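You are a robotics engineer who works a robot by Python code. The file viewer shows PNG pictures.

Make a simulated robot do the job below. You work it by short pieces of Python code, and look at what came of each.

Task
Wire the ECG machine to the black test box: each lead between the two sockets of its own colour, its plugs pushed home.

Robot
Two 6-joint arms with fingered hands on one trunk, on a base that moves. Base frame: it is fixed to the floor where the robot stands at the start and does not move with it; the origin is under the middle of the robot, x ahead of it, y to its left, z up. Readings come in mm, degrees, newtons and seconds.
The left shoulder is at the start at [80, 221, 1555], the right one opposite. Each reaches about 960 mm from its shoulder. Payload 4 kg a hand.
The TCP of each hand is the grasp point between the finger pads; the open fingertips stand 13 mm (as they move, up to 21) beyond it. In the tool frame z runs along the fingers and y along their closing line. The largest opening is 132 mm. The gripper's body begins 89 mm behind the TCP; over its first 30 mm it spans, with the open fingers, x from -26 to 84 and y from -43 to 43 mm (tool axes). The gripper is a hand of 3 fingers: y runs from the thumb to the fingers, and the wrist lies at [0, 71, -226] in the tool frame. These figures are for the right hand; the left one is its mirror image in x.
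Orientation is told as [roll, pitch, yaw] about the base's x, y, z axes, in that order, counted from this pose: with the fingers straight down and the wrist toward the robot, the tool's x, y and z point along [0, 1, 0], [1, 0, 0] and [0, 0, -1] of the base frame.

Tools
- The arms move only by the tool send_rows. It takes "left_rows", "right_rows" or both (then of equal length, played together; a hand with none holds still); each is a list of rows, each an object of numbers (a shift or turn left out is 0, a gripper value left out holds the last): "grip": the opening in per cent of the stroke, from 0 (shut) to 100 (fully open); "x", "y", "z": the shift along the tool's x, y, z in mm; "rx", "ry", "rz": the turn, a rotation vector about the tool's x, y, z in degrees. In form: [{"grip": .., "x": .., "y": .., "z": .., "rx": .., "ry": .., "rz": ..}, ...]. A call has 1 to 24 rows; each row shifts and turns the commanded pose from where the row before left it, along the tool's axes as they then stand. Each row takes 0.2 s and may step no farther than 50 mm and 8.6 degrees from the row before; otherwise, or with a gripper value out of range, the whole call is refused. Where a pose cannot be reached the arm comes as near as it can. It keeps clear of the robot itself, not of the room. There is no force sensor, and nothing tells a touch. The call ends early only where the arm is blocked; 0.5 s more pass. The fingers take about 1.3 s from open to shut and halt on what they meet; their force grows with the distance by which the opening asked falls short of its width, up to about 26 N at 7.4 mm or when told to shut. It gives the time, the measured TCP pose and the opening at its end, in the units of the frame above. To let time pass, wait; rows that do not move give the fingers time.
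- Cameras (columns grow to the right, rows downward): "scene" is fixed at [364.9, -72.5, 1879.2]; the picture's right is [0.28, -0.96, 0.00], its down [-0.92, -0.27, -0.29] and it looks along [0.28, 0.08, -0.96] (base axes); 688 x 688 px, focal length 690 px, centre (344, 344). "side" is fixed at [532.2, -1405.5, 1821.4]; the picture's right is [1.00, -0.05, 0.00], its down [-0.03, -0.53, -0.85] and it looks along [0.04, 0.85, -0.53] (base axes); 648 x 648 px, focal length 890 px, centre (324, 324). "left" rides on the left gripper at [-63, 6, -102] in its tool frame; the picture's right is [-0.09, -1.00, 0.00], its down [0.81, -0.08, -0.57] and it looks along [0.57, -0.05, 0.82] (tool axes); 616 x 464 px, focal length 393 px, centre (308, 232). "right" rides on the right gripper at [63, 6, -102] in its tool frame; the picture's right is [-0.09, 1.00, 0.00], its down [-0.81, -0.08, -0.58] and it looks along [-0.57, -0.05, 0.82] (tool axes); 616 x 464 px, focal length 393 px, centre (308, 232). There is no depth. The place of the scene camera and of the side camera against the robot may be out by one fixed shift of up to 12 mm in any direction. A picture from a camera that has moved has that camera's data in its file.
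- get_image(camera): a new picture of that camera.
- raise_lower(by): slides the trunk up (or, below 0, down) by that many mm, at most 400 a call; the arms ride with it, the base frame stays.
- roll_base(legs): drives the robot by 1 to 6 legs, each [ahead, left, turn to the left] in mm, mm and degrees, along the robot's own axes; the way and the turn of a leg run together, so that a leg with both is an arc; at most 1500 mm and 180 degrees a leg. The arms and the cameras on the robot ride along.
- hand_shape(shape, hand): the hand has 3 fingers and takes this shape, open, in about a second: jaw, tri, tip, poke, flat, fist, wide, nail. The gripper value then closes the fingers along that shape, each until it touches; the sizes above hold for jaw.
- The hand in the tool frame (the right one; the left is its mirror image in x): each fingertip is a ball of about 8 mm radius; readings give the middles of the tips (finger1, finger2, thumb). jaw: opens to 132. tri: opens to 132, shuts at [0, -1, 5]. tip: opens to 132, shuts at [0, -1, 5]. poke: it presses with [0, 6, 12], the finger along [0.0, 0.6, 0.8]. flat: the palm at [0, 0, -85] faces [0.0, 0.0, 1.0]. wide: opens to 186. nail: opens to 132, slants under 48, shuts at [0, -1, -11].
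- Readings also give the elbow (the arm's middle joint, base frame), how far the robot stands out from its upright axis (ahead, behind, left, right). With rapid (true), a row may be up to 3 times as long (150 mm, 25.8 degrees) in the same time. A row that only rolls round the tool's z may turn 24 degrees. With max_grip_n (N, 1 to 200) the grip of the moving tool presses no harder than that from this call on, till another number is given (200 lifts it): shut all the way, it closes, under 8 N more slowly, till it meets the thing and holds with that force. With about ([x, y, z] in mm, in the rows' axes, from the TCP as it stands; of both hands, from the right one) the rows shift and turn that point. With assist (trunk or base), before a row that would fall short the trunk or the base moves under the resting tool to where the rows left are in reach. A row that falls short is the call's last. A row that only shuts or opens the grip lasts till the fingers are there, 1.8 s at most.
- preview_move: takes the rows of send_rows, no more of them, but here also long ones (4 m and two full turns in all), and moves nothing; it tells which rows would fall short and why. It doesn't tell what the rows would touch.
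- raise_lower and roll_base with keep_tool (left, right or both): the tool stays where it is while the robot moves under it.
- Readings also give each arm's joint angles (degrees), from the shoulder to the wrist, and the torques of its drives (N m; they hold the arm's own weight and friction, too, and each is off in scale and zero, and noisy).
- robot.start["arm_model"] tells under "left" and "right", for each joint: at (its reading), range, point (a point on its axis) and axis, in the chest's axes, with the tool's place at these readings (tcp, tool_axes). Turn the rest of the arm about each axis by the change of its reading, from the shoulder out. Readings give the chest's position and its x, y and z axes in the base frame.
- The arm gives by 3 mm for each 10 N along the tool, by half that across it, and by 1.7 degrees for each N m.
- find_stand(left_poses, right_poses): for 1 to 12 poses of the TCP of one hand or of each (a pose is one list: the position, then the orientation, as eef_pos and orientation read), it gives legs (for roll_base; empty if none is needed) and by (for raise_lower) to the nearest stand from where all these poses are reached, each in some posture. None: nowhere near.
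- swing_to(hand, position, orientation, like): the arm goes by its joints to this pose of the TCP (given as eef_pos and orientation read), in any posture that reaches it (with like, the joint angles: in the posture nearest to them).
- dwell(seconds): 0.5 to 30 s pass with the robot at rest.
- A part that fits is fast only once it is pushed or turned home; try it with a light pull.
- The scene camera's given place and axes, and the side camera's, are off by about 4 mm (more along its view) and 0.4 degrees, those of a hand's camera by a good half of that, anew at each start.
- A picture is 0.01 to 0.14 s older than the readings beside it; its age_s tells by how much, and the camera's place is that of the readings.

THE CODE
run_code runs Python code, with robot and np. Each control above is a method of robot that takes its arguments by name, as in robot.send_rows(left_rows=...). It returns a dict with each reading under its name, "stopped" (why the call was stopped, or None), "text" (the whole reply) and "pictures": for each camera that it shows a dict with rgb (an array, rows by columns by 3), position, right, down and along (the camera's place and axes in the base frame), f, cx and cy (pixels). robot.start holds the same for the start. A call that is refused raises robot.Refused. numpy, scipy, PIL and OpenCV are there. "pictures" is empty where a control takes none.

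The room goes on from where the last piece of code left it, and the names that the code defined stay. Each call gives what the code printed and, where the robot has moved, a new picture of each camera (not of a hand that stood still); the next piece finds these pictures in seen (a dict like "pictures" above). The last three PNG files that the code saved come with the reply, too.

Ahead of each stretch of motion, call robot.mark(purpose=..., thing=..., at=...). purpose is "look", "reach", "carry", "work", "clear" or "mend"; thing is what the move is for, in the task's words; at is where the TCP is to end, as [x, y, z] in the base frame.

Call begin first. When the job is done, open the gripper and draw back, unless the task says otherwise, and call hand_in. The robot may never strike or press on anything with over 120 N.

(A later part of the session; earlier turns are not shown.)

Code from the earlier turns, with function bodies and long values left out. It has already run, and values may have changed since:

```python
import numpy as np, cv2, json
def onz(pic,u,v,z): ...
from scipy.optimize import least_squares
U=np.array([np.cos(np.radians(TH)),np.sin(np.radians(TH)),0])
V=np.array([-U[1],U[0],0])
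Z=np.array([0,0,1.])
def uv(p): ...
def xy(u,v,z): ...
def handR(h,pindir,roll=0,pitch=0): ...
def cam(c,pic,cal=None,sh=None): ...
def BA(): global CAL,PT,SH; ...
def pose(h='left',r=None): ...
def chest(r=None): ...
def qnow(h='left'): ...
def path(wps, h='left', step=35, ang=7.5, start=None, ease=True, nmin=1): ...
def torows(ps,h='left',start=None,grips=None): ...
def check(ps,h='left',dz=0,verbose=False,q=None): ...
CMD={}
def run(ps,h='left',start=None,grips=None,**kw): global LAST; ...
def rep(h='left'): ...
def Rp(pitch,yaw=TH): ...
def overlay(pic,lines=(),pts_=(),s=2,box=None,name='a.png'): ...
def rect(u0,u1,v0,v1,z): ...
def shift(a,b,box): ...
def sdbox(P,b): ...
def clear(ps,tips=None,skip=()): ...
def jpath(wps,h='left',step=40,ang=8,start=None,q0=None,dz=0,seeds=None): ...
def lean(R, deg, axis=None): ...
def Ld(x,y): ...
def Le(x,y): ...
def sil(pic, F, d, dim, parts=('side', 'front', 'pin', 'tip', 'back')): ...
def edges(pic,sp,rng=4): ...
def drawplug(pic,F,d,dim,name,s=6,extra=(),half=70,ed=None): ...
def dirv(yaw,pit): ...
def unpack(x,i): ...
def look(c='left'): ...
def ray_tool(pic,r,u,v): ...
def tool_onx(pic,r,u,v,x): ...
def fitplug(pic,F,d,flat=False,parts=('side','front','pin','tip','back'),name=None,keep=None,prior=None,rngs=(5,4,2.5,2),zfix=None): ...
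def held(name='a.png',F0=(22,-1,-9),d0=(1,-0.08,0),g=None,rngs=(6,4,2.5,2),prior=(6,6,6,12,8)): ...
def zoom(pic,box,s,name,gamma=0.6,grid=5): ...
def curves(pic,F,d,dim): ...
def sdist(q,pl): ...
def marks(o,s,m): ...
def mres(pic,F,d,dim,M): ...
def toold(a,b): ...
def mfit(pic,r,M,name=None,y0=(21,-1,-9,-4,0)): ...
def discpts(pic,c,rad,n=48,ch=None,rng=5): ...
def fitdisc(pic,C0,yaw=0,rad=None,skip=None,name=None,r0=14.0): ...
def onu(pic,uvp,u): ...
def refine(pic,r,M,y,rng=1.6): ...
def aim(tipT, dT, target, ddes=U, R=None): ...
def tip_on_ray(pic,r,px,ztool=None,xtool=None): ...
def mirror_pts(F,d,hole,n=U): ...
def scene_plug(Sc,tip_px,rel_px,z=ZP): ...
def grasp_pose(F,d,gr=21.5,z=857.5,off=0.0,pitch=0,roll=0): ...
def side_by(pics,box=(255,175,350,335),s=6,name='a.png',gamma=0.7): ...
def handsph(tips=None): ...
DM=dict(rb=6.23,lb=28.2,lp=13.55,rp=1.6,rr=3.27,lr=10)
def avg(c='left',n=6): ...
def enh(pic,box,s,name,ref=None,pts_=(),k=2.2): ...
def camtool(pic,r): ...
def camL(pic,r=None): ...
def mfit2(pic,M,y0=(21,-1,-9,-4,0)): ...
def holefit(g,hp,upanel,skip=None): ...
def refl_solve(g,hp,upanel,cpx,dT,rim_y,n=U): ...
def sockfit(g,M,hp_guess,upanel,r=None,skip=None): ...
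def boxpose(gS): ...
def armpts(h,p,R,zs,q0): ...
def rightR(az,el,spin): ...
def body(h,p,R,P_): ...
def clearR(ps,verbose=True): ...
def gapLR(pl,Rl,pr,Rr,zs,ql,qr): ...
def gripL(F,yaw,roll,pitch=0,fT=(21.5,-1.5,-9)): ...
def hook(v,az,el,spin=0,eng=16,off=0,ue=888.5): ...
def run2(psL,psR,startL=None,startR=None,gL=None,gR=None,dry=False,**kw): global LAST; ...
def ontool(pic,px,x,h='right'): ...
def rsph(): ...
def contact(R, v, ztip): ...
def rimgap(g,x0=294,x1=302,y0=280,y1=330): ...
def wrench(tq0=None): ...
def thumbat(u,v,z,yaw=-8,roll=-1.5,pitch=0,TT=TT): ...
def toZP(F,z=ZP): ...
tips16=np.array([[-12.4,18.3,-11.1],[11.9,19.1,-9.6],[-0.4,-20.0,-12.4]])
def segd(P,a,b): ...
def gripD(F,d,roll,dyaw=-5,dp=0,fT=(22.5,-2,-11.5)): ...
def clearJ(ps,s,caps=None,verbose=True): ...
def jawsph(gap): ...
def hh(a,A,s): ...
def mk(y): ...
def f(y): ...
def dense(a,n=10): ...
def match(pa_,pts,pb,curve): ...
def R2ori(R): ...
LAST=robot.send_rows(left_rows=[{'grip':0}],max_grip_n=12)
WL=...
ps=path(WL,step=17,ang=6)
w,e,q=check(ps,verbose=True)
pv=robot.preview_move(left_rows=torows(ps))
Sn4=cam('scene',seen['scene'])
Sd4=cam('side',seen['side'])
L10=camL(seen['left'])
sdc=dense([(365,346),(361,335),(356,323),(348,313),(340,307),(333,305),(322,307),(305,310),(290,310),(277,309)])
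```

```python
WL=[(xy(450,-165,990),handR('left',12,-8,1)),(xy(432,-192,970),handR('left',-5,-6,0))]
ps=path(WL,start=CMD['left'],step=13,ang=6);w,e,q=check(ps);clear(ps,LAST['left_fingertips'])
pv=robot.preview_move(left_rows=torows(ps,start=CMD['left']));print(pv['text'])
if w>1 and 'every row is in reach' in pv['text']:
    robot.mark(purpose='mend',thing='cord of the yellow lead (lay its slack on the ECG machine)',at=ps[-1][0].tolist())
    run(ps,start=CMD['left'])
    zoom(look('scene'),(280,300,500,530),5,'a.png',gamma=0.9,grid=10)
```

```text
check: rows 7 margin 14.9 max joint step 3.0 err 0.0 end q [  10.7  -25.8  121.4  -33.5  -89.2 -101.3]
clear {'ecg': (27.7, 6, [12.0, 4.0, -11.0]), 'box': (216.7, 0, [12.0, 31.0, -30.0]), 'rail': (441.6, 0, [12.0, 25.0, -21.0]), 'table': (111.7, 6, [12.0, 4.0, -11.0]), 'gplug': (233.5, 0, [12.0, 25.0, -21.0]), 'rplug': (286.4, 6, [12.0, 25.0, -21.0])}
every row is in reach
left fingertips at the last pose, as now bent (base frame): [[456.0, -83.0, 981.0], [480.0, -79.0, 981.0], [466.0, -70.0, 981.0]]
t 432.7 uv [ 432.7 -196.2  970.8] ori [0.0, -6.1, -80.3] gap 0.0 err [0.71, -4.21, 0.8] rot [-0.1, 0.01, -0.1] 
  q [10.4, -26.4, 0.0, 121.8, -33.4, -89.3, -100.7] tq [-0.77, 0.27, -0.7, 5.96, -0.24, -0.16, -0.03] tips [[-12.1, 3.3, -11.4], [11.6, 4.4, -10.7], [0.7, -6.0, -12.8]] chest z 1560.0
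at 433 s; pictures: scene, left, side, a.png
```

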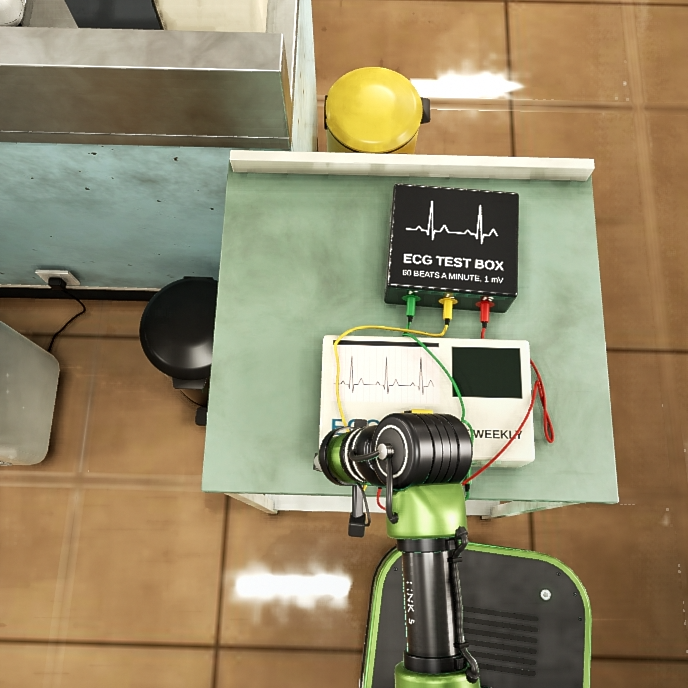

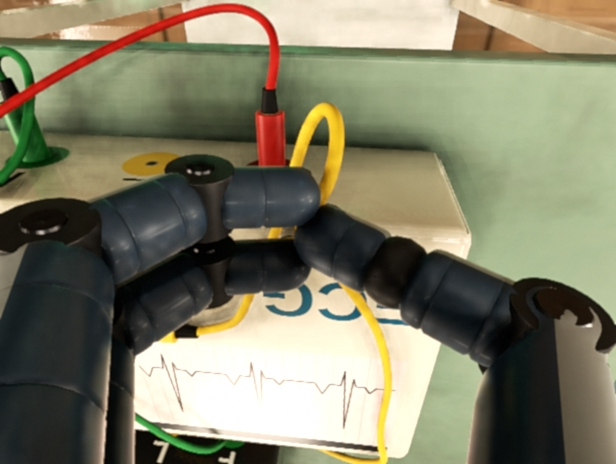

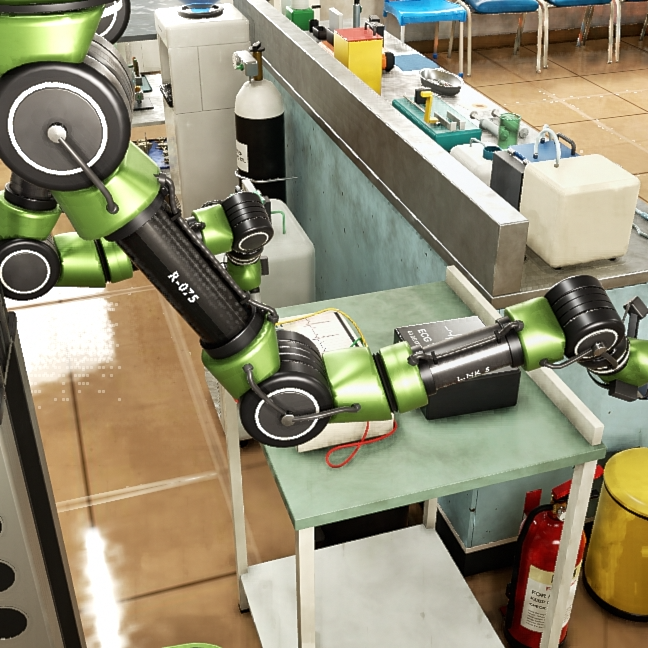

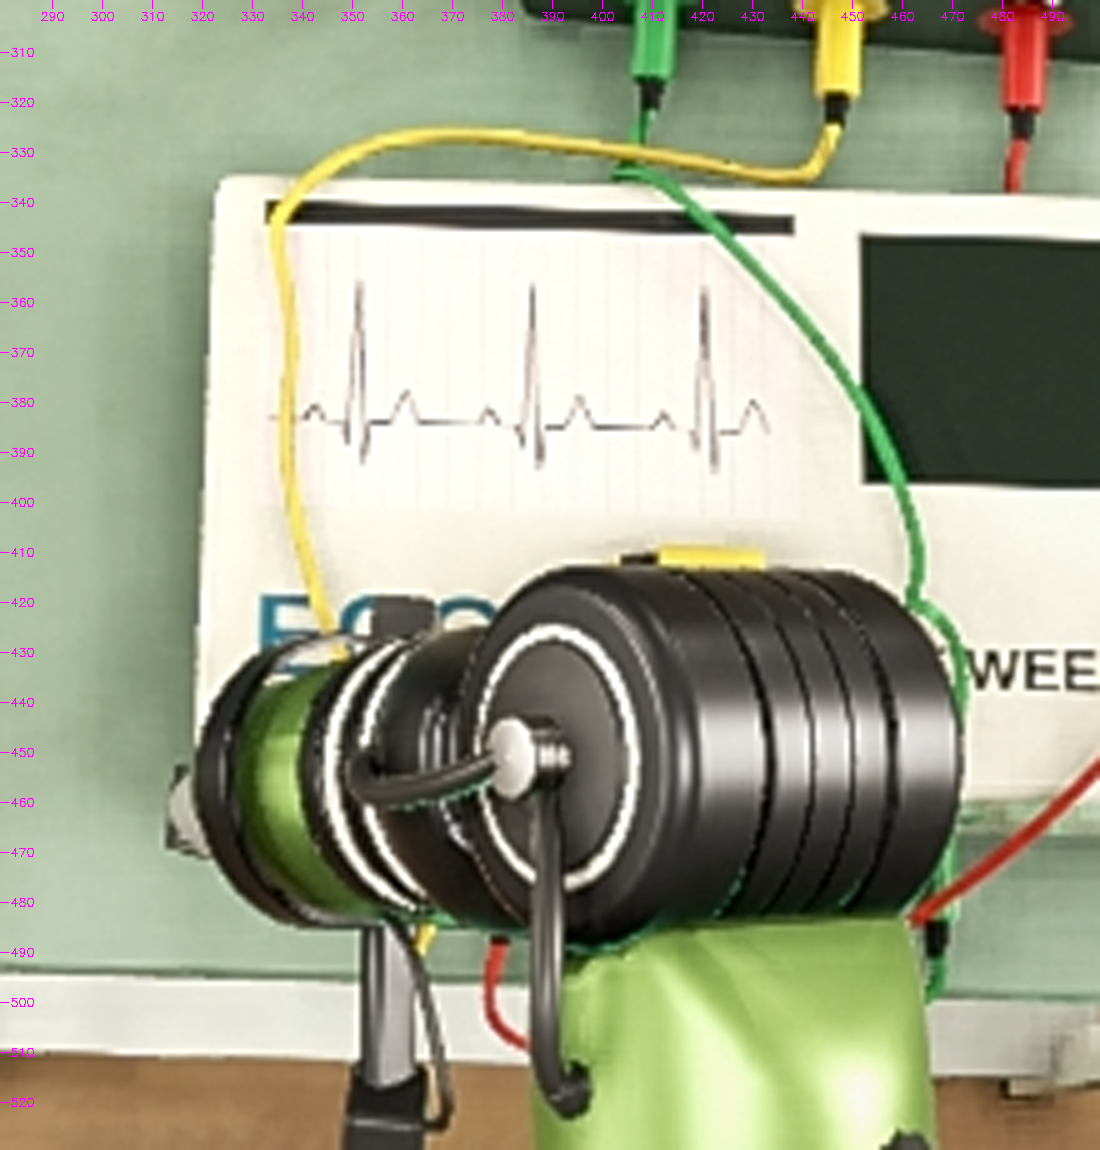

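```python
pc,Rc_=CMD['left']
ps0=[(pc,Rc_),(pc+1*Z,Rc_),(pc+5*Z,Rc_),(pc+18*Z,Rc_)]
Rg=handR('left',-88,-4,-1)
W=[(xy(455,-212,1012),handR('left',-28,-6,0)),(xy(512,-270,985),Rg)]
ps=ps0+path(W,start=ps0[-1],step=22,ang=8);w,e,q=check(ps);clear(ps,tips16)
pv=robot.preview_move(left_rows=torows(ps,start=CMD['left']));print(pv['text'])
if w>1 and 'every row is in reach' in pv['text']:
    robot.mark(purpose='mend',thing='free plug of the yellow lead (grip it anew)',at=ps[-1][0].tolist())
    g=[None]*len(ps);g[0]=35;g[9]=16
    run(ps,start=CMD['left'],grips=g,max_grip_n=5)
    zoom(look('scene'),(280,300,500,530),5,'a.png',gamma=0.9,grid=10)
```

```text
check: rows 16 margin -1.1 max joint step 7.5 err 0.0 end q [   1.5  -21.   120.3   -5.1  -63.8 -173.1]
clear {'ecg': (28.5, 0, [12.0, 19.0, -10.0]), 'box': (132.3, 15, [-0.0, -59.0, -47.0]), 'rail': (356.3, 15, [-0.0, -59.0, -47.0]), 'table': (110.8, 0, [-0.0, -20.0, -12.0]), 'gplug': (147.9, 15, [-0.0, -59.0, -47.0]), 'rplug': (177.7, 15, [-0.0, -59.0, -47.0])}
every row is in reach
left fingertips at the last pose, as now bent (base frame): [[558.0, -123.0, 996.0], [565.0, -146.0, 996.0], [572.0, -131.0, 996.0]]
at 433 s; pictures: scene, side
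```

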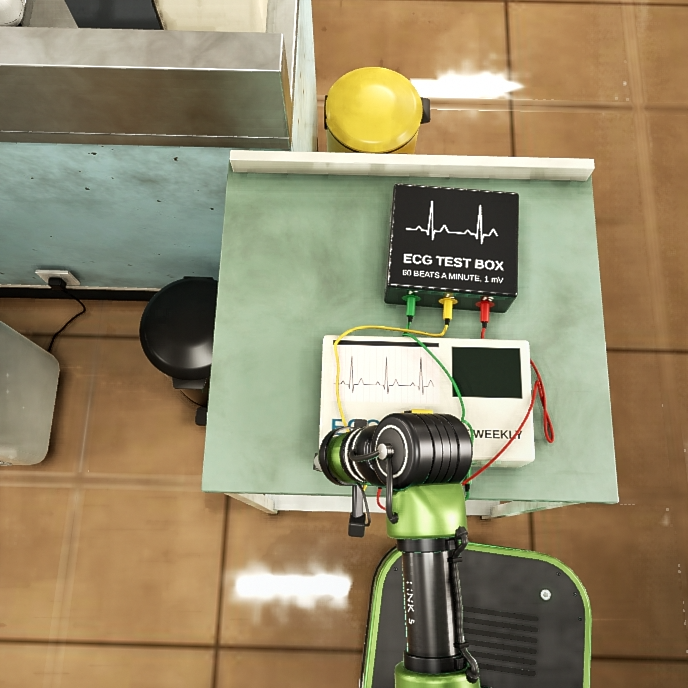

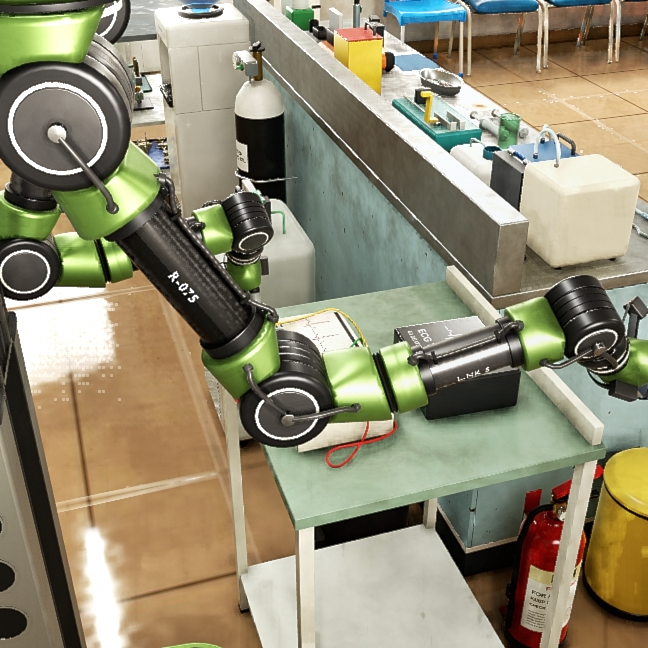

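```python
Rg=handR('left',-82,-4,-1)
W=[(xy(455,-212,1012),handR('left',-27,-6,0)),(xy(511,-270,983),Rg)]
ps=ps0+path(W,start=ps0[-1],step=22,ang=8);w,e,q=check(ps);clear(ps,tips16)
pv=robot.preview_move(left_rows=torows(ps,start=CMD['left']));print(pv['text'])
if w>1 and 'every row is in reach' in pv['text']:
    robot.mark(purpose='mend',thing='free plug of the yellow lead (grip it anew)',at=ps[-1][0].tolist())
    g=[None]*len(ps);g[0]=35;g[9]=16
    run(ps,start=CMD['left'],grips=g,max_grip_n=5)
    zoom(look('scene'),(280,300,500,530),5,'a.png',gamma=0.9,grid=10)
```

```text
check: rows 15 margin 6.9 max joint step 7.0 err 0.0 end q [   0.1  -20.9  119.9   -9.8  -64.4 -165.1]
clear {'ecg': (28.5, 0, [12.0, 19.0, -10.0]), 'box': (132.3, 14, [-0.0, -59.0, -47.0]), 'rail': (357.1, 14, [-0.0, -59.0, -47.0]), 'table': (110.8, 0, [-0.0, -20.0, -12.0]), 'gplug': (147.5, 14, [-0.0, -59.0, -47.0]), 'rplug': (180.8, 14, [-0.0, -59.0, -47.0])}
every row is in reach
left fingertips at the last pose, as now bent (base frame): [[556.0, -124.0, 994.0], [565.0, -146.0, 994.0], [571.0, -131.0, 994.0]]
t 437.1 uv [ 511.4 -271.6  982.6] ori [-1.0, -4.1, -157.0] gap 20.4 err [0.36, -1.57, -0.4] rot [-0.11, 0.03, -0.4] 
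  q [-0.3, -21.5, 0.0, 120.3, -10.4, -64.2, -164.3] tq [-1.17, 3.38, -0.53, 6.04, -0.08, 0.11, -0.01] tips [[-11.6, 18.0, -10.7], [11.4, 18.7, -10.8], [-0.1, -19.7, -11.7]] chest z 1560.0
at 437 s; pictures: scene, left, side, a.png
```

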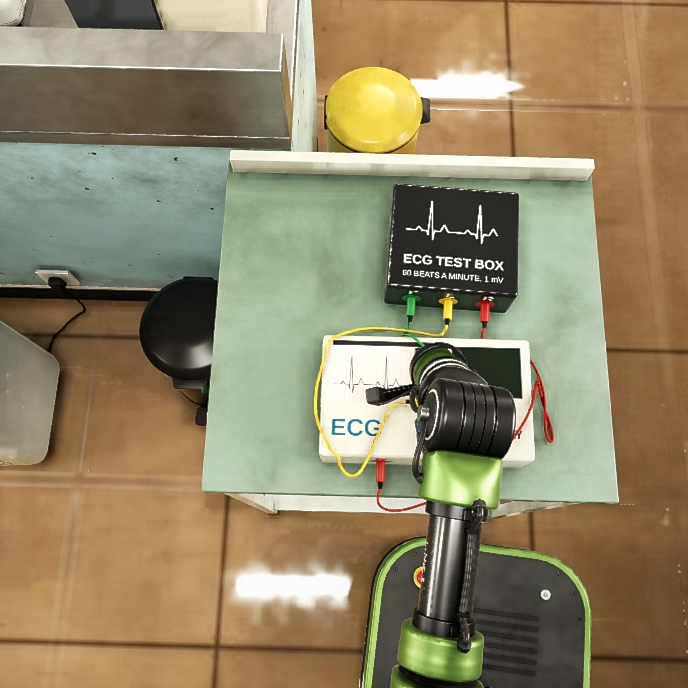

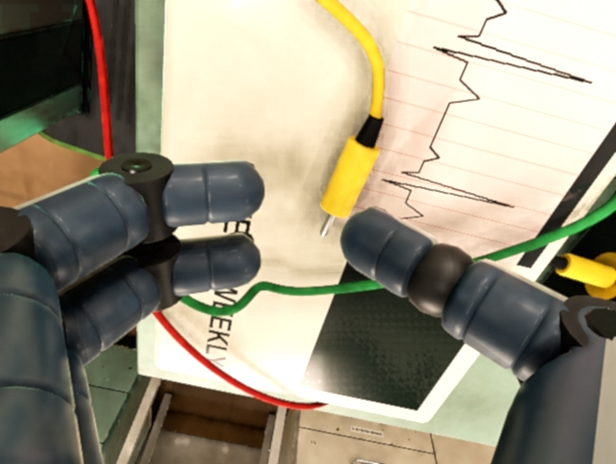

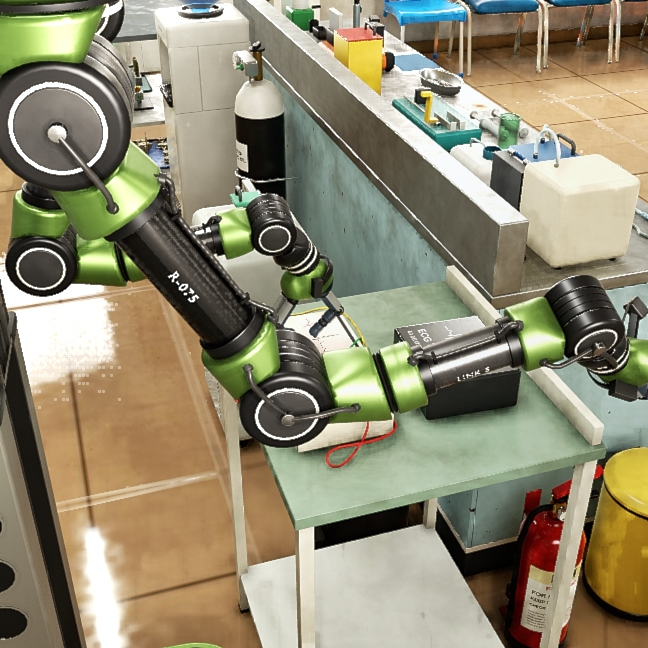

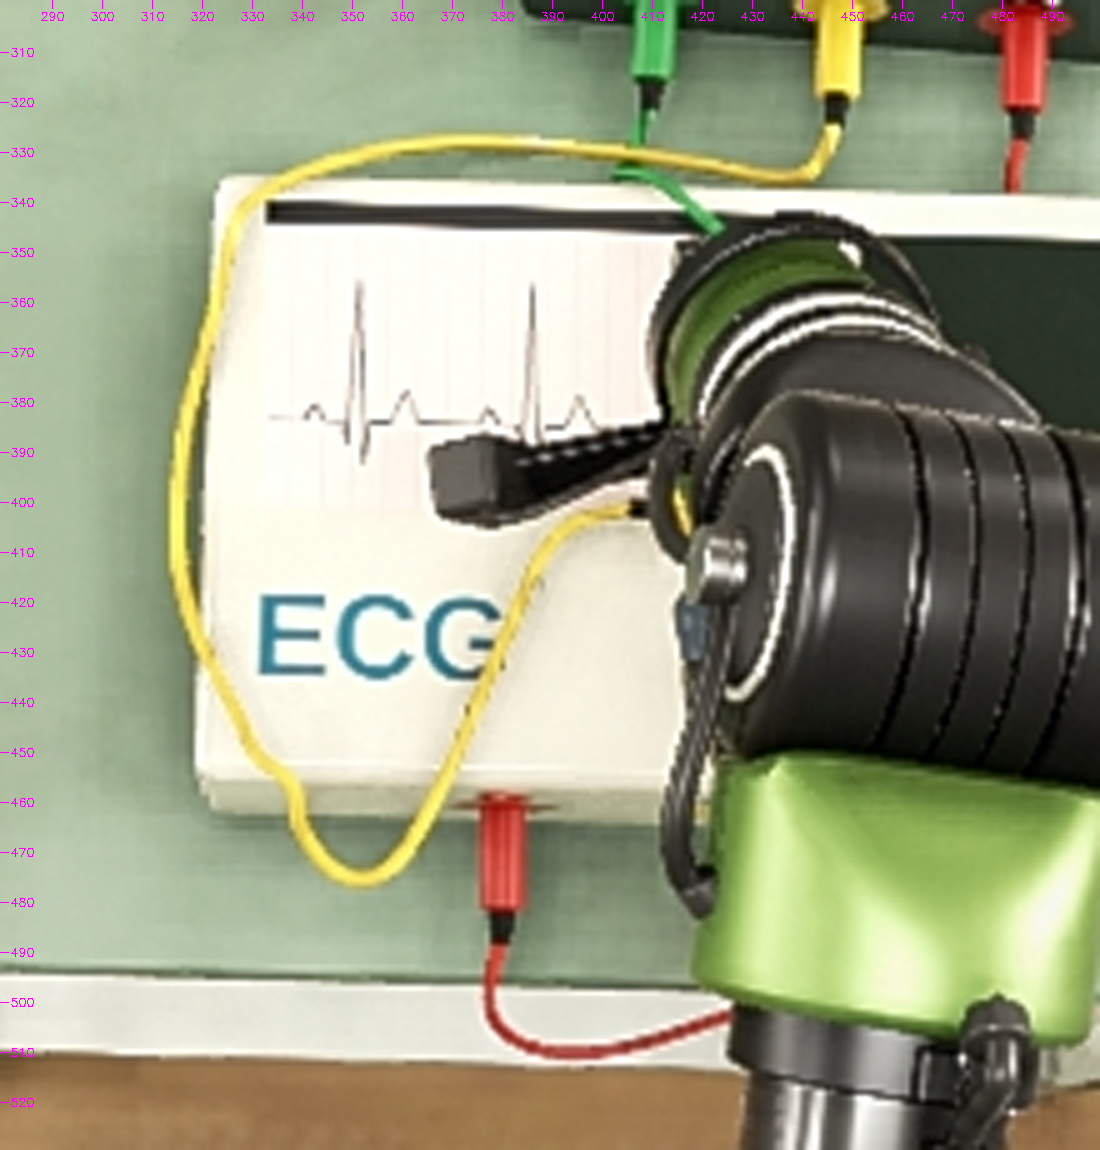

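```python
gP=seen['left'];Lc=camL(gP);p,R=pose()
zoom(gP,(305,105,400,245),8,'a.png',gamma=1.2)
t_=onz(Lc,323,236,953.2);r_=onz(Lc,377,117,953.2);d0=(t_-r_)/np.linalg.norm(t_-r_);print(uv(t_),uv(r_),np.linalg.norm(t_-r_),np.degrees(np.arctan2(d0@V,d0@U)))
```

```text
[ 524.4 -298.3  953.2] [ 529.1 -247.3  953.2] 51.209594150541676 -95.29461245873176
at 437 s; pictures: a.png
```

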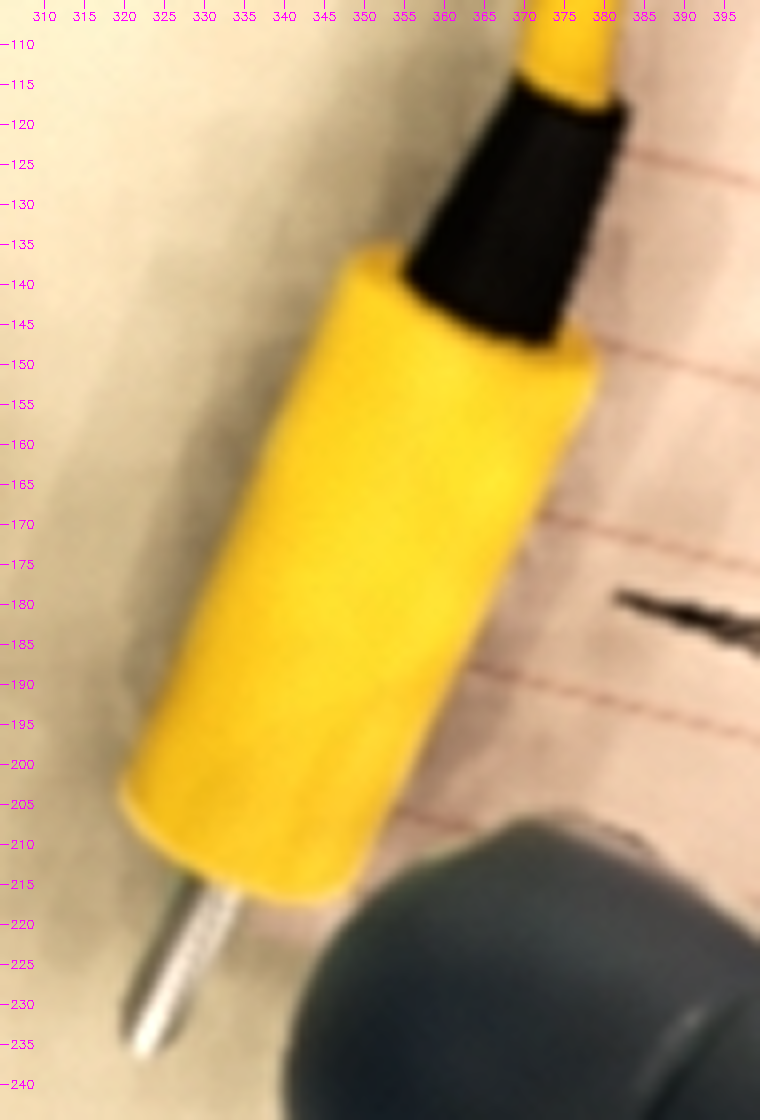

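```python
M=marks((305,105),8,{'L':[(335,280),(268,430),(195,610),(128,765)],'R':[(596,385),(540,505),(455,680),(365,860)],'front':[(130,820),(170,860),(260,895),(310,903)],'back':[(365,245),(585,335)],'rel':[(415,295),(470,330),(530,347)],'pL':[(175,900),(135,985)],'pR':[(238,920),(195,1000)],'tip':[(137,1059)]})
for zf in(None,953.2):
    o=least_squares(lambda y:np.r_[mres(Lc,xy(*y[:3]),dirv(y[3],y[4]),DM,M),0 if zf is None else (y[2]-zf)*10],[525.6,-285,953.2,-95,0],loss='soft_l1',f_scale=0.5);print('plug',o.x,np.sqrt(np.mean(o.fun**2)))
F=xy(*o.x[:3]);d=dirv(o.x[3],0)
for yw in(-85,-86,-87):
    Rg=handR('left',yw,-4,-1);pg=F-14*d-Rg@np.array([1.5,3,-10]);pg[2]=941.5
    print(yw,uv(pg));check([(pg+20*Z,Rg),(pg,Rg)])
```

```text
plug [ 525.6 -286.2  950.9  -95.7    2.3] 0.31794893298917665
plug [ 525.3 -284.9  953.2  -95.4    0.4] 0.5242466969087713
-85 [ 528.7 -269.1  941.5]
check: rows 2 margin 2.8 max joint step 5.8 err 0.0 end q [   1.3  -18.3  111.1   -7.6  -57.6 -168.7]
-86 [ 528.8 -269.2  941.5]
check: rows 2 margin 1.4 max joint step 6.3 err 0.0 end q [   1.5  -18.3  111.1   -6.8  -57.4 -170.1]
-87 [ 528.8 -269.2  941.5]
check: rows 2 margin 0.1 max joint step 7.6 err 0.0 end q [   1.7  -18.3  111.1   -6.   -57.3 -171.6]
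at 437 s; pictures: none, as the robot has not moved
```

```python
Rg=handR('left',-85,-4,-1);X,Y=Rg[:,0],Rg[:,1];Y=Y-(Y@Z)*Z;Y/=np.linalg.norm(Y)
p1=F-14*d-Rg@np.array([2.0,0,-10]);p1[2]=946.0
ps1=path([(p1+18*Z,Rg),(p1,Rg)],step=10,ang=5)
ps2=[(p1-k*Y,Rg) for k in(4,9,14,17)]
ps3=[(p1-14*Y+1*Z,Rg),(p1-9.5*Y+1*Z,Rg),(p1-8*Y+0.5*Z,Rg)]
ps=ps1+ps2+ps3;w,e,q=check(ps)
if w>1:
    robot.mark(purpose='mend',thing='free plug of the yellow lead (grip it anew)',at=ps[-1][0].tolist())
    g=[None]*len(ps);g[0]=22;g[-1]=17
    run(ps,grips=g);print([l for l in LAST['text'].split('\n') if 'reach' in l])
    ga=avg('left',3);ga['rgb']=ga['rgb'].astype(np.uint8);zoom(ga,(260,160,345,315),8,'a.png',gamma=1.0)
```

```text
check: rows 13 margin 2.4 max joint step 1.8 err 0.0 end q [   1.6  -17.5  111.3   -7.3  -58.5 -169.2]
t 440.4 uv [ 532.5 -269.   948.2] ori [-1.2, -4.0, -160.8] gap 21.9 err [-1.19, -0.81, 1.7] rot [0.01, -0.23, 0.4] 
  q [1.5, -18.4, 0.0, 112.2, -7.3, -58.4, -169.6] tq [-1.21, 3.0, -0.54, 6.29, -0.02, 0.2, 0.06] tips [[-11.4, 19.2, -11.3], [11.4, 18.7, -10.8], [-0.1, -19.7, -11.7]] chest z 1560.0
[]
at 440 s; pictures: scene, left, side, a.png
```

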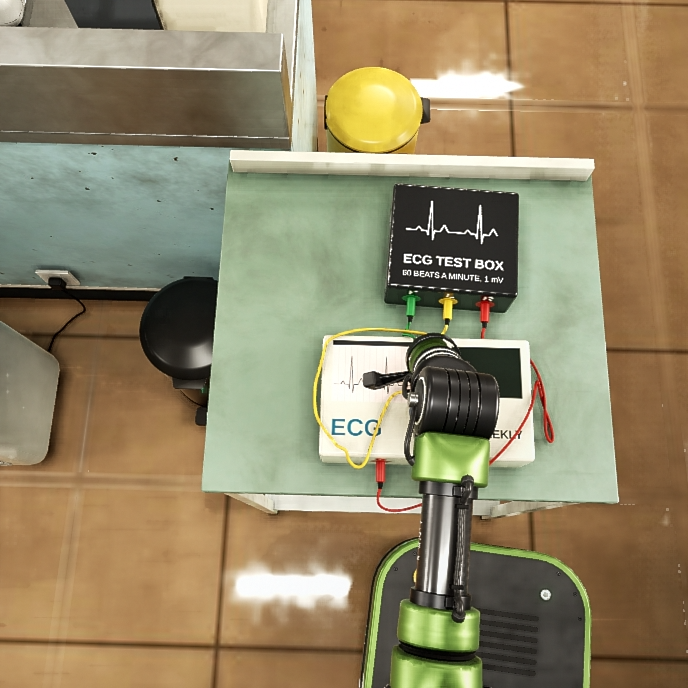

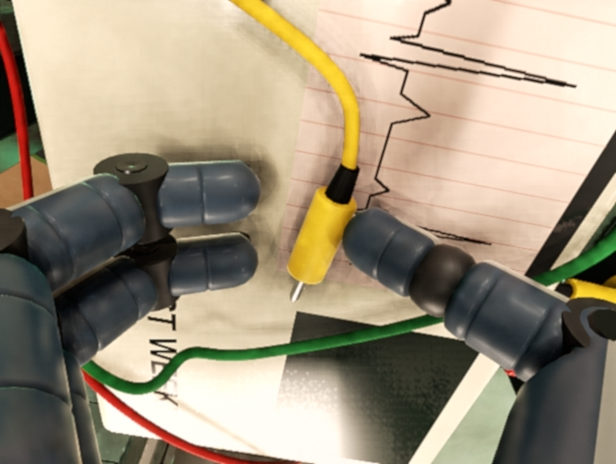

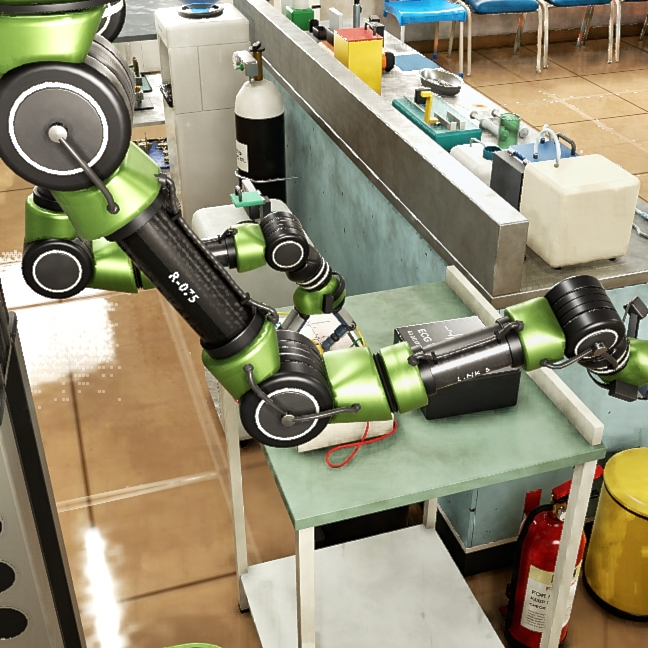

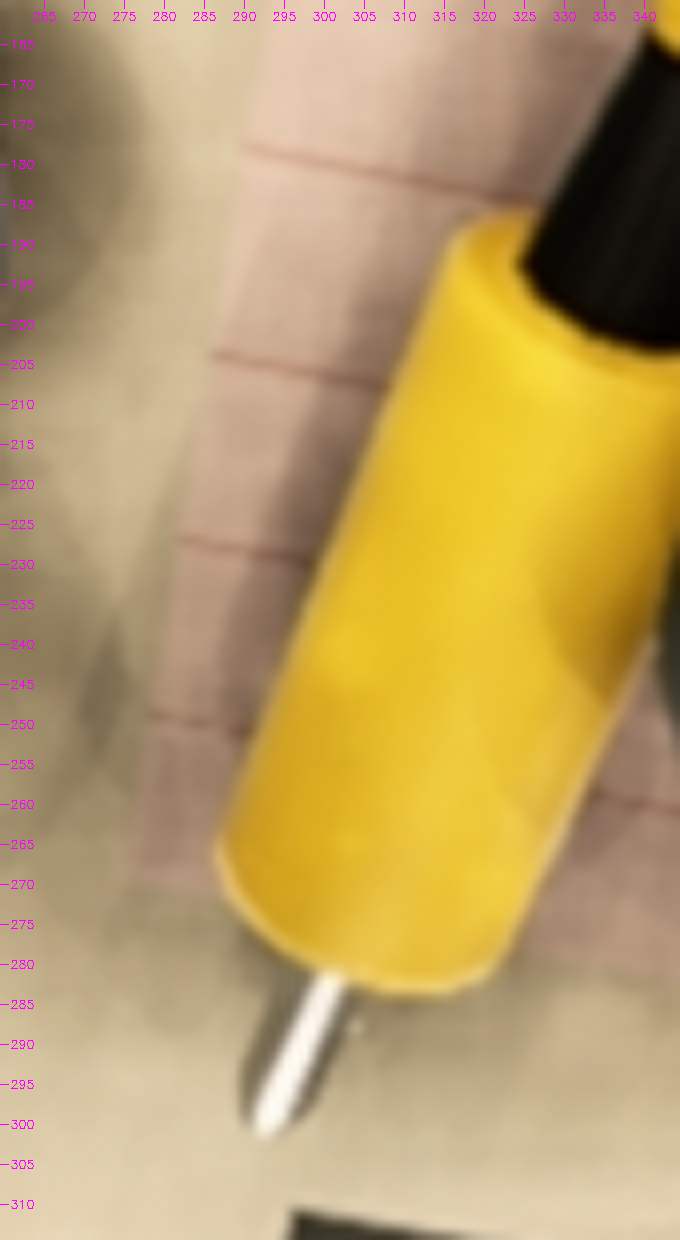

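```python
Lc=camL(ga);p,R=pose()
M=marks((260,160),8,{'L':[(445,255),(385,400),(310,590),(222,815)],'R':[(645,670),(585,800),(510,945)],'front':[(222,890),(280,950),(380,990),(450,988)],'back':[(475,220),(510,212)],'rel':[(530,282),(580,328),(650,352)],'pL':[(275,990),(243,1065)],'pR':[(345,1010),(315,1095)],'tip':[(263,1137)]})
y,cpx=mfit2(ga,M,(16,-3,-6,12,0))
F=p+R@y[:3];d=R@toold(y[3],y[4]);print(uv(F))
ctr=F-14*d
Rg=CMD['left'][1];pg=ctr-R@np.array([1.0,-0.3,0]);pg[2]=p[2]
dz=-(y[2]+14*np.sin(np.radians(-y[4]))+9.0)-2.5   # plug 9 above the TCP when the nails stand, then 2.5 preload
mv=pg-p;print('move',uv(mv),'dz',dz)
```

```text
front(tool) yaw pitchdown [19.6 -3.1 -4.5 13.5 -1. ] rms 0.27 | pin centre uv [ 535.6 -300.2  952.2] px [293.3 296.8] dir yaw -98.9 up 0.8
[ 537.4 -288.4  952.1]
move [ 6.7 -4.5  0. ] dz -7.2344474159163745
at 440 s; pictures: none, as the robot has not moved
```

```python
pc,Rc_=CMD['left']
pg=ctr-R@np.array([1.0,-1.2,0]);mv=pg-p;mv[2]=0
robot.mark(purpose='mend',thing='free plug of the yellow lead (grip it anew)',at=(pc+mv-6.5*Z).tolist())
ps=[(pc+0.6*mv,Rc_),(pc+mv-2*Z,Rc_),(pc+mv-6.5*Z,Rc_)];w,e,q=check(ps)
run(ps,start=CMD['left']);g0=look()
LAST=robot.send_rows(left_rows=[{'grip':0}],max_grip_n=5);rep();g1=look()
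side_by([g0,g1],box=(255,150,360,320),s=5,name='a.png',gamma=1.0)
```

```text
check: rows 3 margin 3.4 max joint step 1.4 err 0.0 end q [   0.7  -16.6  109.5   -8.   -57.8 -168.1]
t 441.7 uv [ 539.6 -273.7  943.8] ori [-1.1, -3.7, -160.7] gap 22.6 err [0.14, -0.85, 3.8] rot [0.31, -0.12, 0.29] 
  q [0.7, -17.3, 0.0, 110.7, -8.0, -57.7, -168.4] tq [-1.91, 1.39, -0.49, 3.53, 0.55, -0.23, 0.24] tips [[-11.4, 19.2, -11.3], [11.4, 18.7, -10.8], [0.4, -19.3, -13.1]] chest z 1560.0
t 443.4 uv [ 541.4 -275.   942.4] ori [-1.0, -3.8, -160.8] gap 10.3 err [1.85, -2.22, 2.4] rot [0.21, -0.03, 0.4] 
  q [0.6, -17.2, 0.0, 110.5, -7.9, -57.7, -168.4] tq [-1.07, 0.98, -0.48, 3.65, 0.05, -0.53, -0.05] tips [[-11.5, 10.7, -10.9], [11.9, 12.2, -11.2], [0.3, -12.9, -12.6]] chest z 1559.9
at 443 s; pictures: scene, left, side, a.png
```

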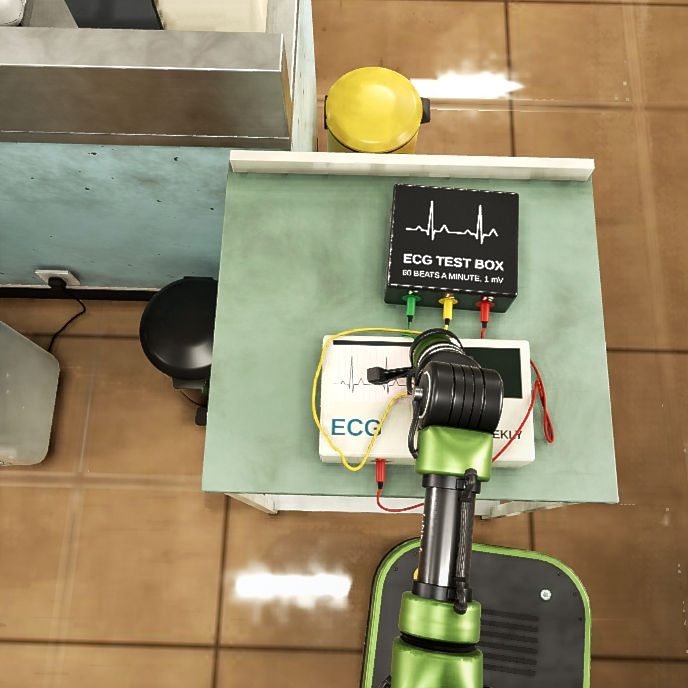

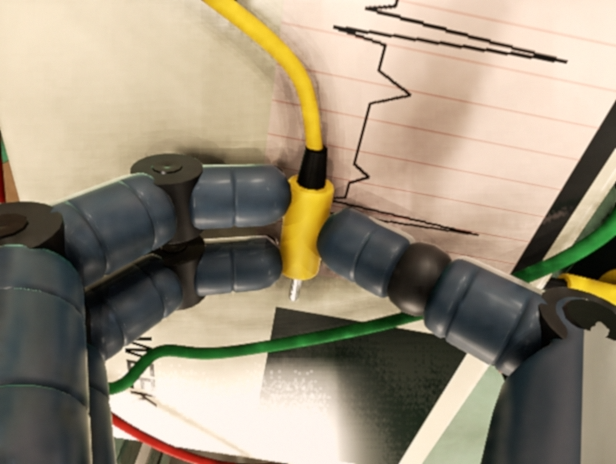

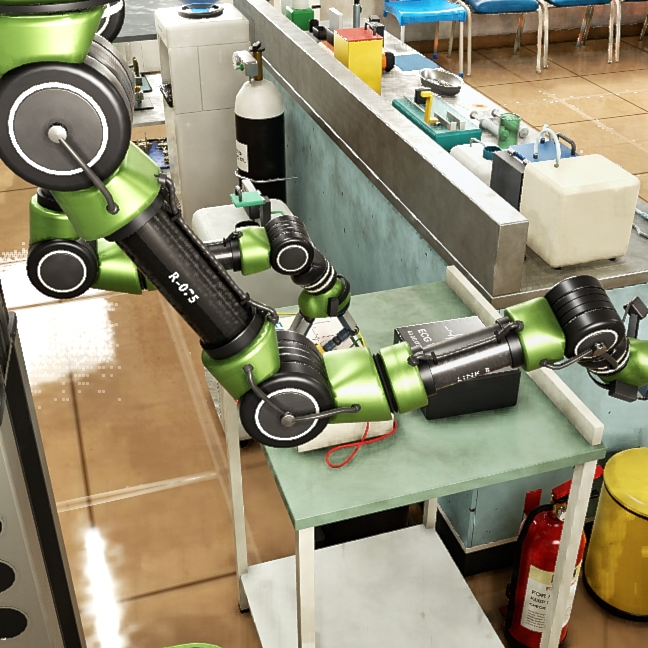

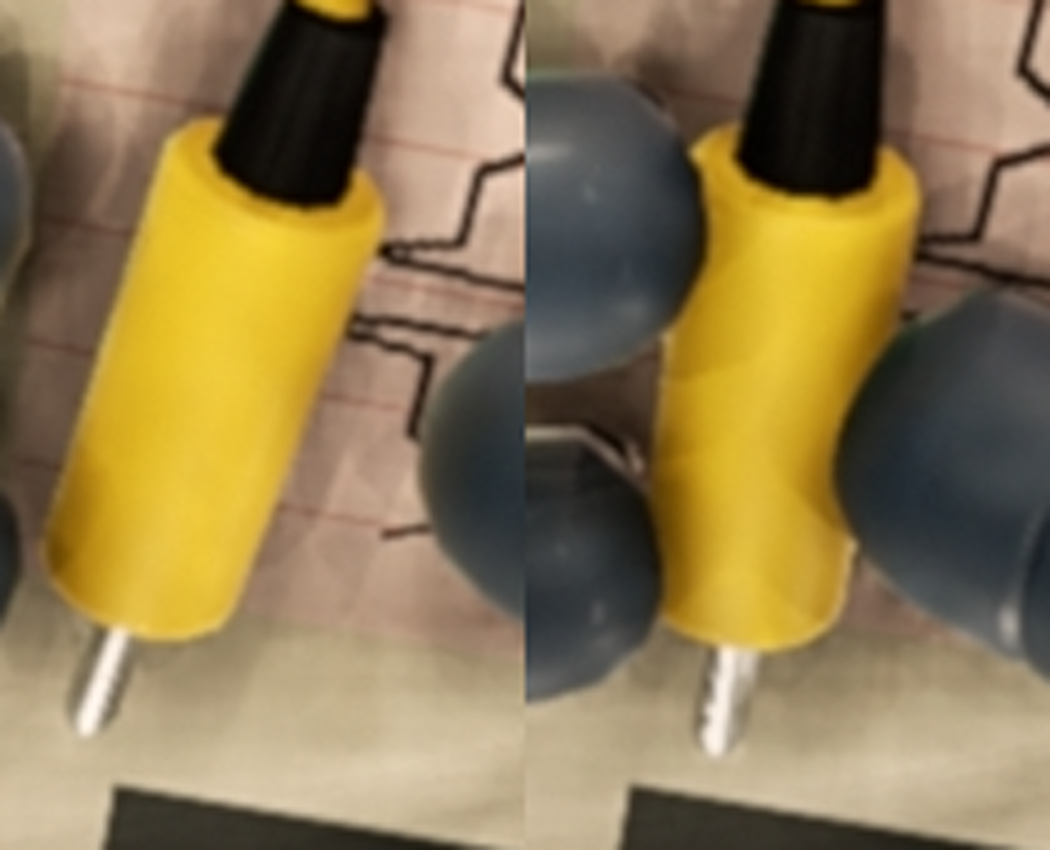

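```python
pc,Rc_=CMD['left']
robot.mark(purpose='carry',thing='free plug of the yellow lead',at=xy(420,-274,972).tolist())
run([(pc+3*Z,Rc_),(pc+7*Z,Rc_),(pc+13*Z,Rc_)],start=CMD['left'],max_grip_n=9)
g2=look();s=shift(g1,g2,(296,150,336,200));print(s)
if LAST['left_finger_gap']>7.5 and abs(s[0][1])<3:
    W=[(xy(515,-272,978),handR('left',-58,-5,-1)),(xy(465,-270,984),handR('left',-22,-8,-1)),(xy(421,-273,972),handR('left',-1,-10,-1))]
    ps=path(W,start=CMD['left'],step=18,ang=7.5);w,e,q=check(ps)
    if w>1:
        run(ps,start=CMD['left']);print([l for l in LAST['text'].split('\n') if 'reach' in l])
g3=look();print(shift(g2,g3,(296,150,336,200)))
side_by([g1,g2,g3],box=(255,150,350,320),s=4,name='a.png',gamma=0.9)
```

```text
t 444.5 uv [ 540.  -273.   953.3] ori [-1.2, -4.0, -160.7] gap 8.8 err [0.51, -0.22, 0.3] rot [0.01, -0.22, 0.3] 
  q [0.9, -17.4, 0.0, 112.5, -7.6, -59.6, -169.0] tq [-0.78, 4.17, -0.45, 6.68, 0.02, 0.13, -0.03] tips [[-11.5, 10.7, -10.9], [11.9, 12.2, -11.2], [0.3, -12.9, -12.6]] chest z 1560.0
([-1.1799999475479126, -0.23999999463558197], 0.975)
check: rows 13 margin 8.1 max joint step 8.7 err 0.0 end q [  -6.6  -25.6  122.   -29.9 -102.1  -83.9]
t 447.8 uv [ 421.2 -271.5  972.7] ori [-1.2, -9.8, -76.7] gap 8.7 err [0.16, 1.47, 0.7] rot [0.21, -0.25, 0.29] 
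  q [-6.6, -26.3, 0.0, 122.5, -30.1, -101.8, -84.2] tq [-1.65, 0.15, -0.62, 5.65, -0.33, -0.43, 0.05] tips [[-11.5, 10.7, -10.9], [11.9, 12.2, -11.2], [0.1, -11.6, -13.1]] chest z 1560.0
[]
([-0.009999999776482582, 1.0399999618530273], 0.855)
at 448 s; pictures: scene, left, side, a.png
```

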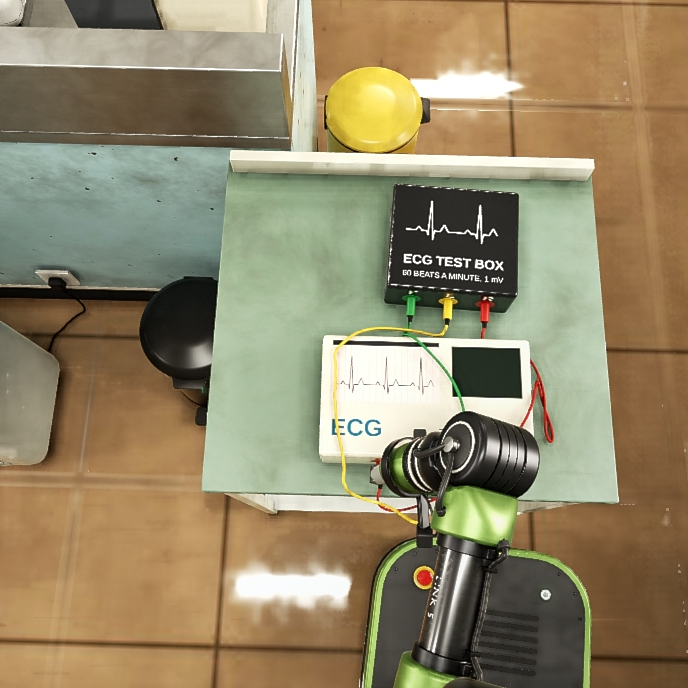

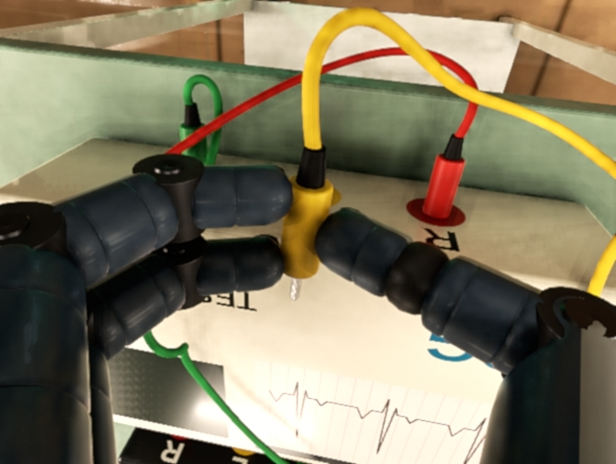

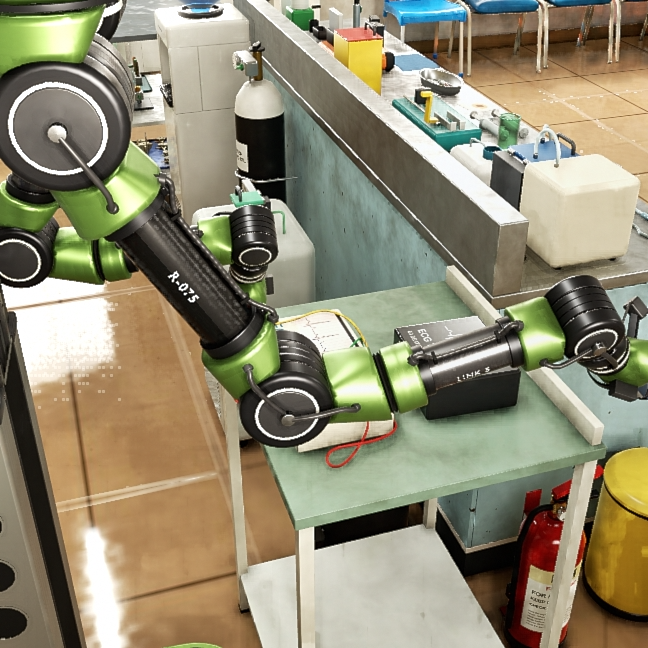

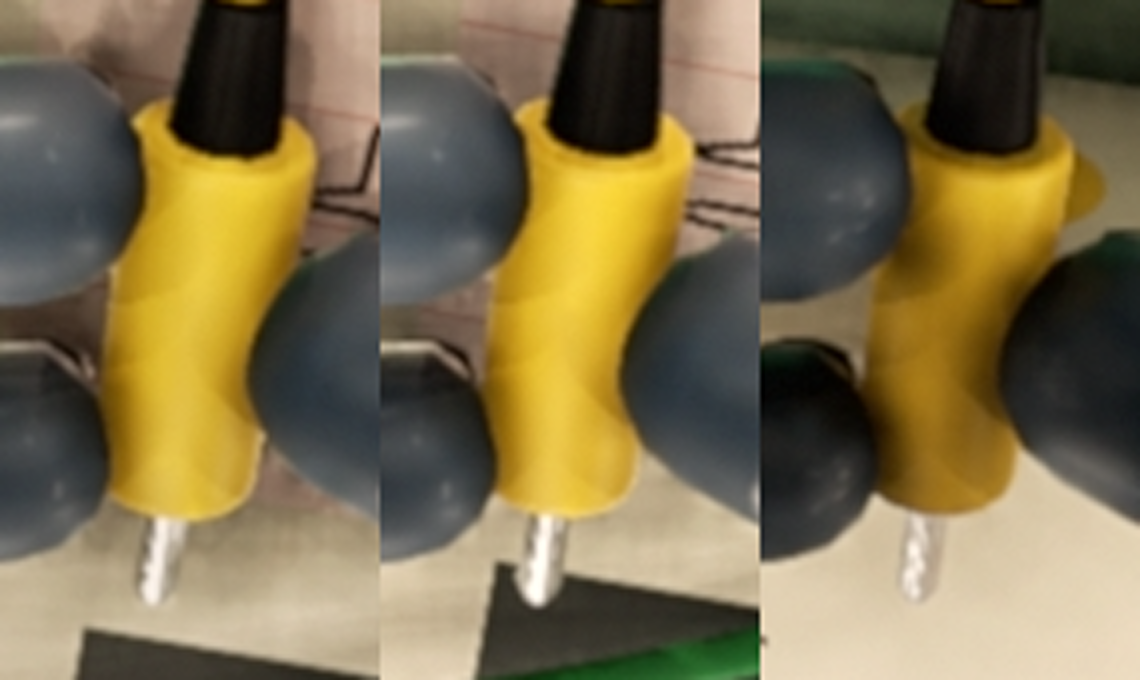

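```python
M=marks((255,150),4,{'L':[(873-760,290),(868-760,340)],'R':[(1072-760,165),(1062-760,225),(1017-760,455),(1013-760,480)],'front':[(882-760,493),(900-760,507),(955-760,514),(988-760,505)],'back':[(1050-760,116),(1066-760,135),(912-760,102)],'rel':[(940-760,140),(975-760,153),(1015-760,151)],'pL':[(901-760,535),(898-760,570)],'pR':[(943-760,535),(939-760,570)],'tip':[(916-760,603)]})
yY,cpx=mfit2(g3,M,(15,-1,-9,2,0))
o=least_squares(lambda w:mres(camL(g3),pose()[0]+pose()[1]@np.array([w[0],w[1],-8.8]),pose()[1]@toold(w[2],w[3]),DM,M),[15,-1,2,0]);print('at z -8.8',o.x,np.sqrt(np.mean(o.fun**2)))
dT=toold(o.x[2],o.x[3]);cT=np.array([o.x[0],o.x[1],-8.8])+11.95*dT
Ra=handR('left',0,-10,-0.5);print('plug dir',uv(Ra@dT)*57.3)
pa=xy(453.5,-277.5,901)-12*U-Ra@cT;print(uv(pa))
psa=path([(xy(414,-276,935),Ra)],start=CMD['left'],step=13,ang=5)
psb=path([(pa,Ra)],start=psa[-1],step=12,ang=5)
w,e,q=check(psa+psb);clear(psa+psb,LAST['left_fingertips'])
pv=robot.preview_move(left_rows=torows(psa+psb,start=CMD['left']));print(pv['text'])
if w>2 and 'every row is in reach' in pv['text'] and abs(o.x[2]-2.5)<4:
    robot.mark(purpose='carry',thing='free plug of the yellow lead',at=pa.tolist())
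    run(psa,start=CMD['left']);g4a=look();s=shift(g3,g4a,(296,150,336,200));print(s)
    if LAST['left_finger_gap']>7.6 and max(abs(s[0][0]),abs(s[0][1]))<2.5:
        run(psb,start=CMD['left'])
    g4=look();enh(g4,(250,265,350,365),9,'a.png');side_by([g3,g4a,g4],box=(255,150,350,320),s=4,name='b.png',gamma=0.8)
```

```text
front(tool) yaw pitchdown [15.4 -0.6 -7.3  2.  -2.7] rms 0.48 | pin centre uv [ 448.7 -270.7  979.8] px [293.5 295. ] dir yaw -3.1 up 1.8
at z -8.8 [14.1 -0.6  1.8 -1.1] 0.7107518384065943
plug dir [57.3 -1.7  0.9]
[ 415.3 -279.2  892.4]
check: rows 9 margin 13.7 max joint step 2.1 err 0.0 end q [ -8.6 -25.1 108.3 -28.8 -91.7 -74.4]
clear {'ecg': (14.8, 8, [12.0, 49.0, -47.0]), 'box': (221.0, 8, [48.0, 0.0, -120.0]), 'rail': (454.6, 8, [48.0, 0.0, -120.0]), 'table': (33.8, 8, [0.0, -12.0, -13.0]), 'gplug': (223.9, 8, [48.0, 0.0, -120.0]), 'rplug': (248.7, 8, [12.0, 49.0, -47.0])}
every row is in reach
left fingertips at the last pose, as now bent (base frame): [[463.0, -176.0, 906.0], [486.0, -171.0, 906.0], [469.0, -151.0, 903.0]]
t 449.1 uv [ 414.6 -273.   935.4] ori [-0.4, -9.7, -76.1] gap 8.7 err [0.57, 2.98, 0.4] rot [0.31, -0.02, 0.69] 
  q [-7.7, -27.2, 0.0, 116.7, -29.6, -96.3, -78.7] tq [-1.58, 0.38, -0.57, 5.35, -0.27, -0.38, 0.05] tips [[-11.5, 10.7, -10.9], [11.9, 12.2, -11.2], [0.1, -11.6, -13.1]] chest z 1560.0
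([-0.15000000596046448, 0.17000000178813934], 0.955)
t 450.7 uv [ 416.9 -277.6  892.5] ori [-0.5, -9.7, -76.1] gap 8.7 err [1.55, 1.66, 0.14] rot [0.31, -0.12, 0.69] 
  q [-8.6, -25.7, 0.0, 108.8, -29.3, -91.2, -74.8] tq [-1.49, 1.31, -0.63, 5.5, -0.23, -0.31, 0.09] tips [[-11.5, 10.7, -10.9], [11.9, 12.2, -11.2], [0.1, -11.6, -13.1]] chest z 1560.0
at 451 s; pictures: scene, left, side, a.png, b.png
```

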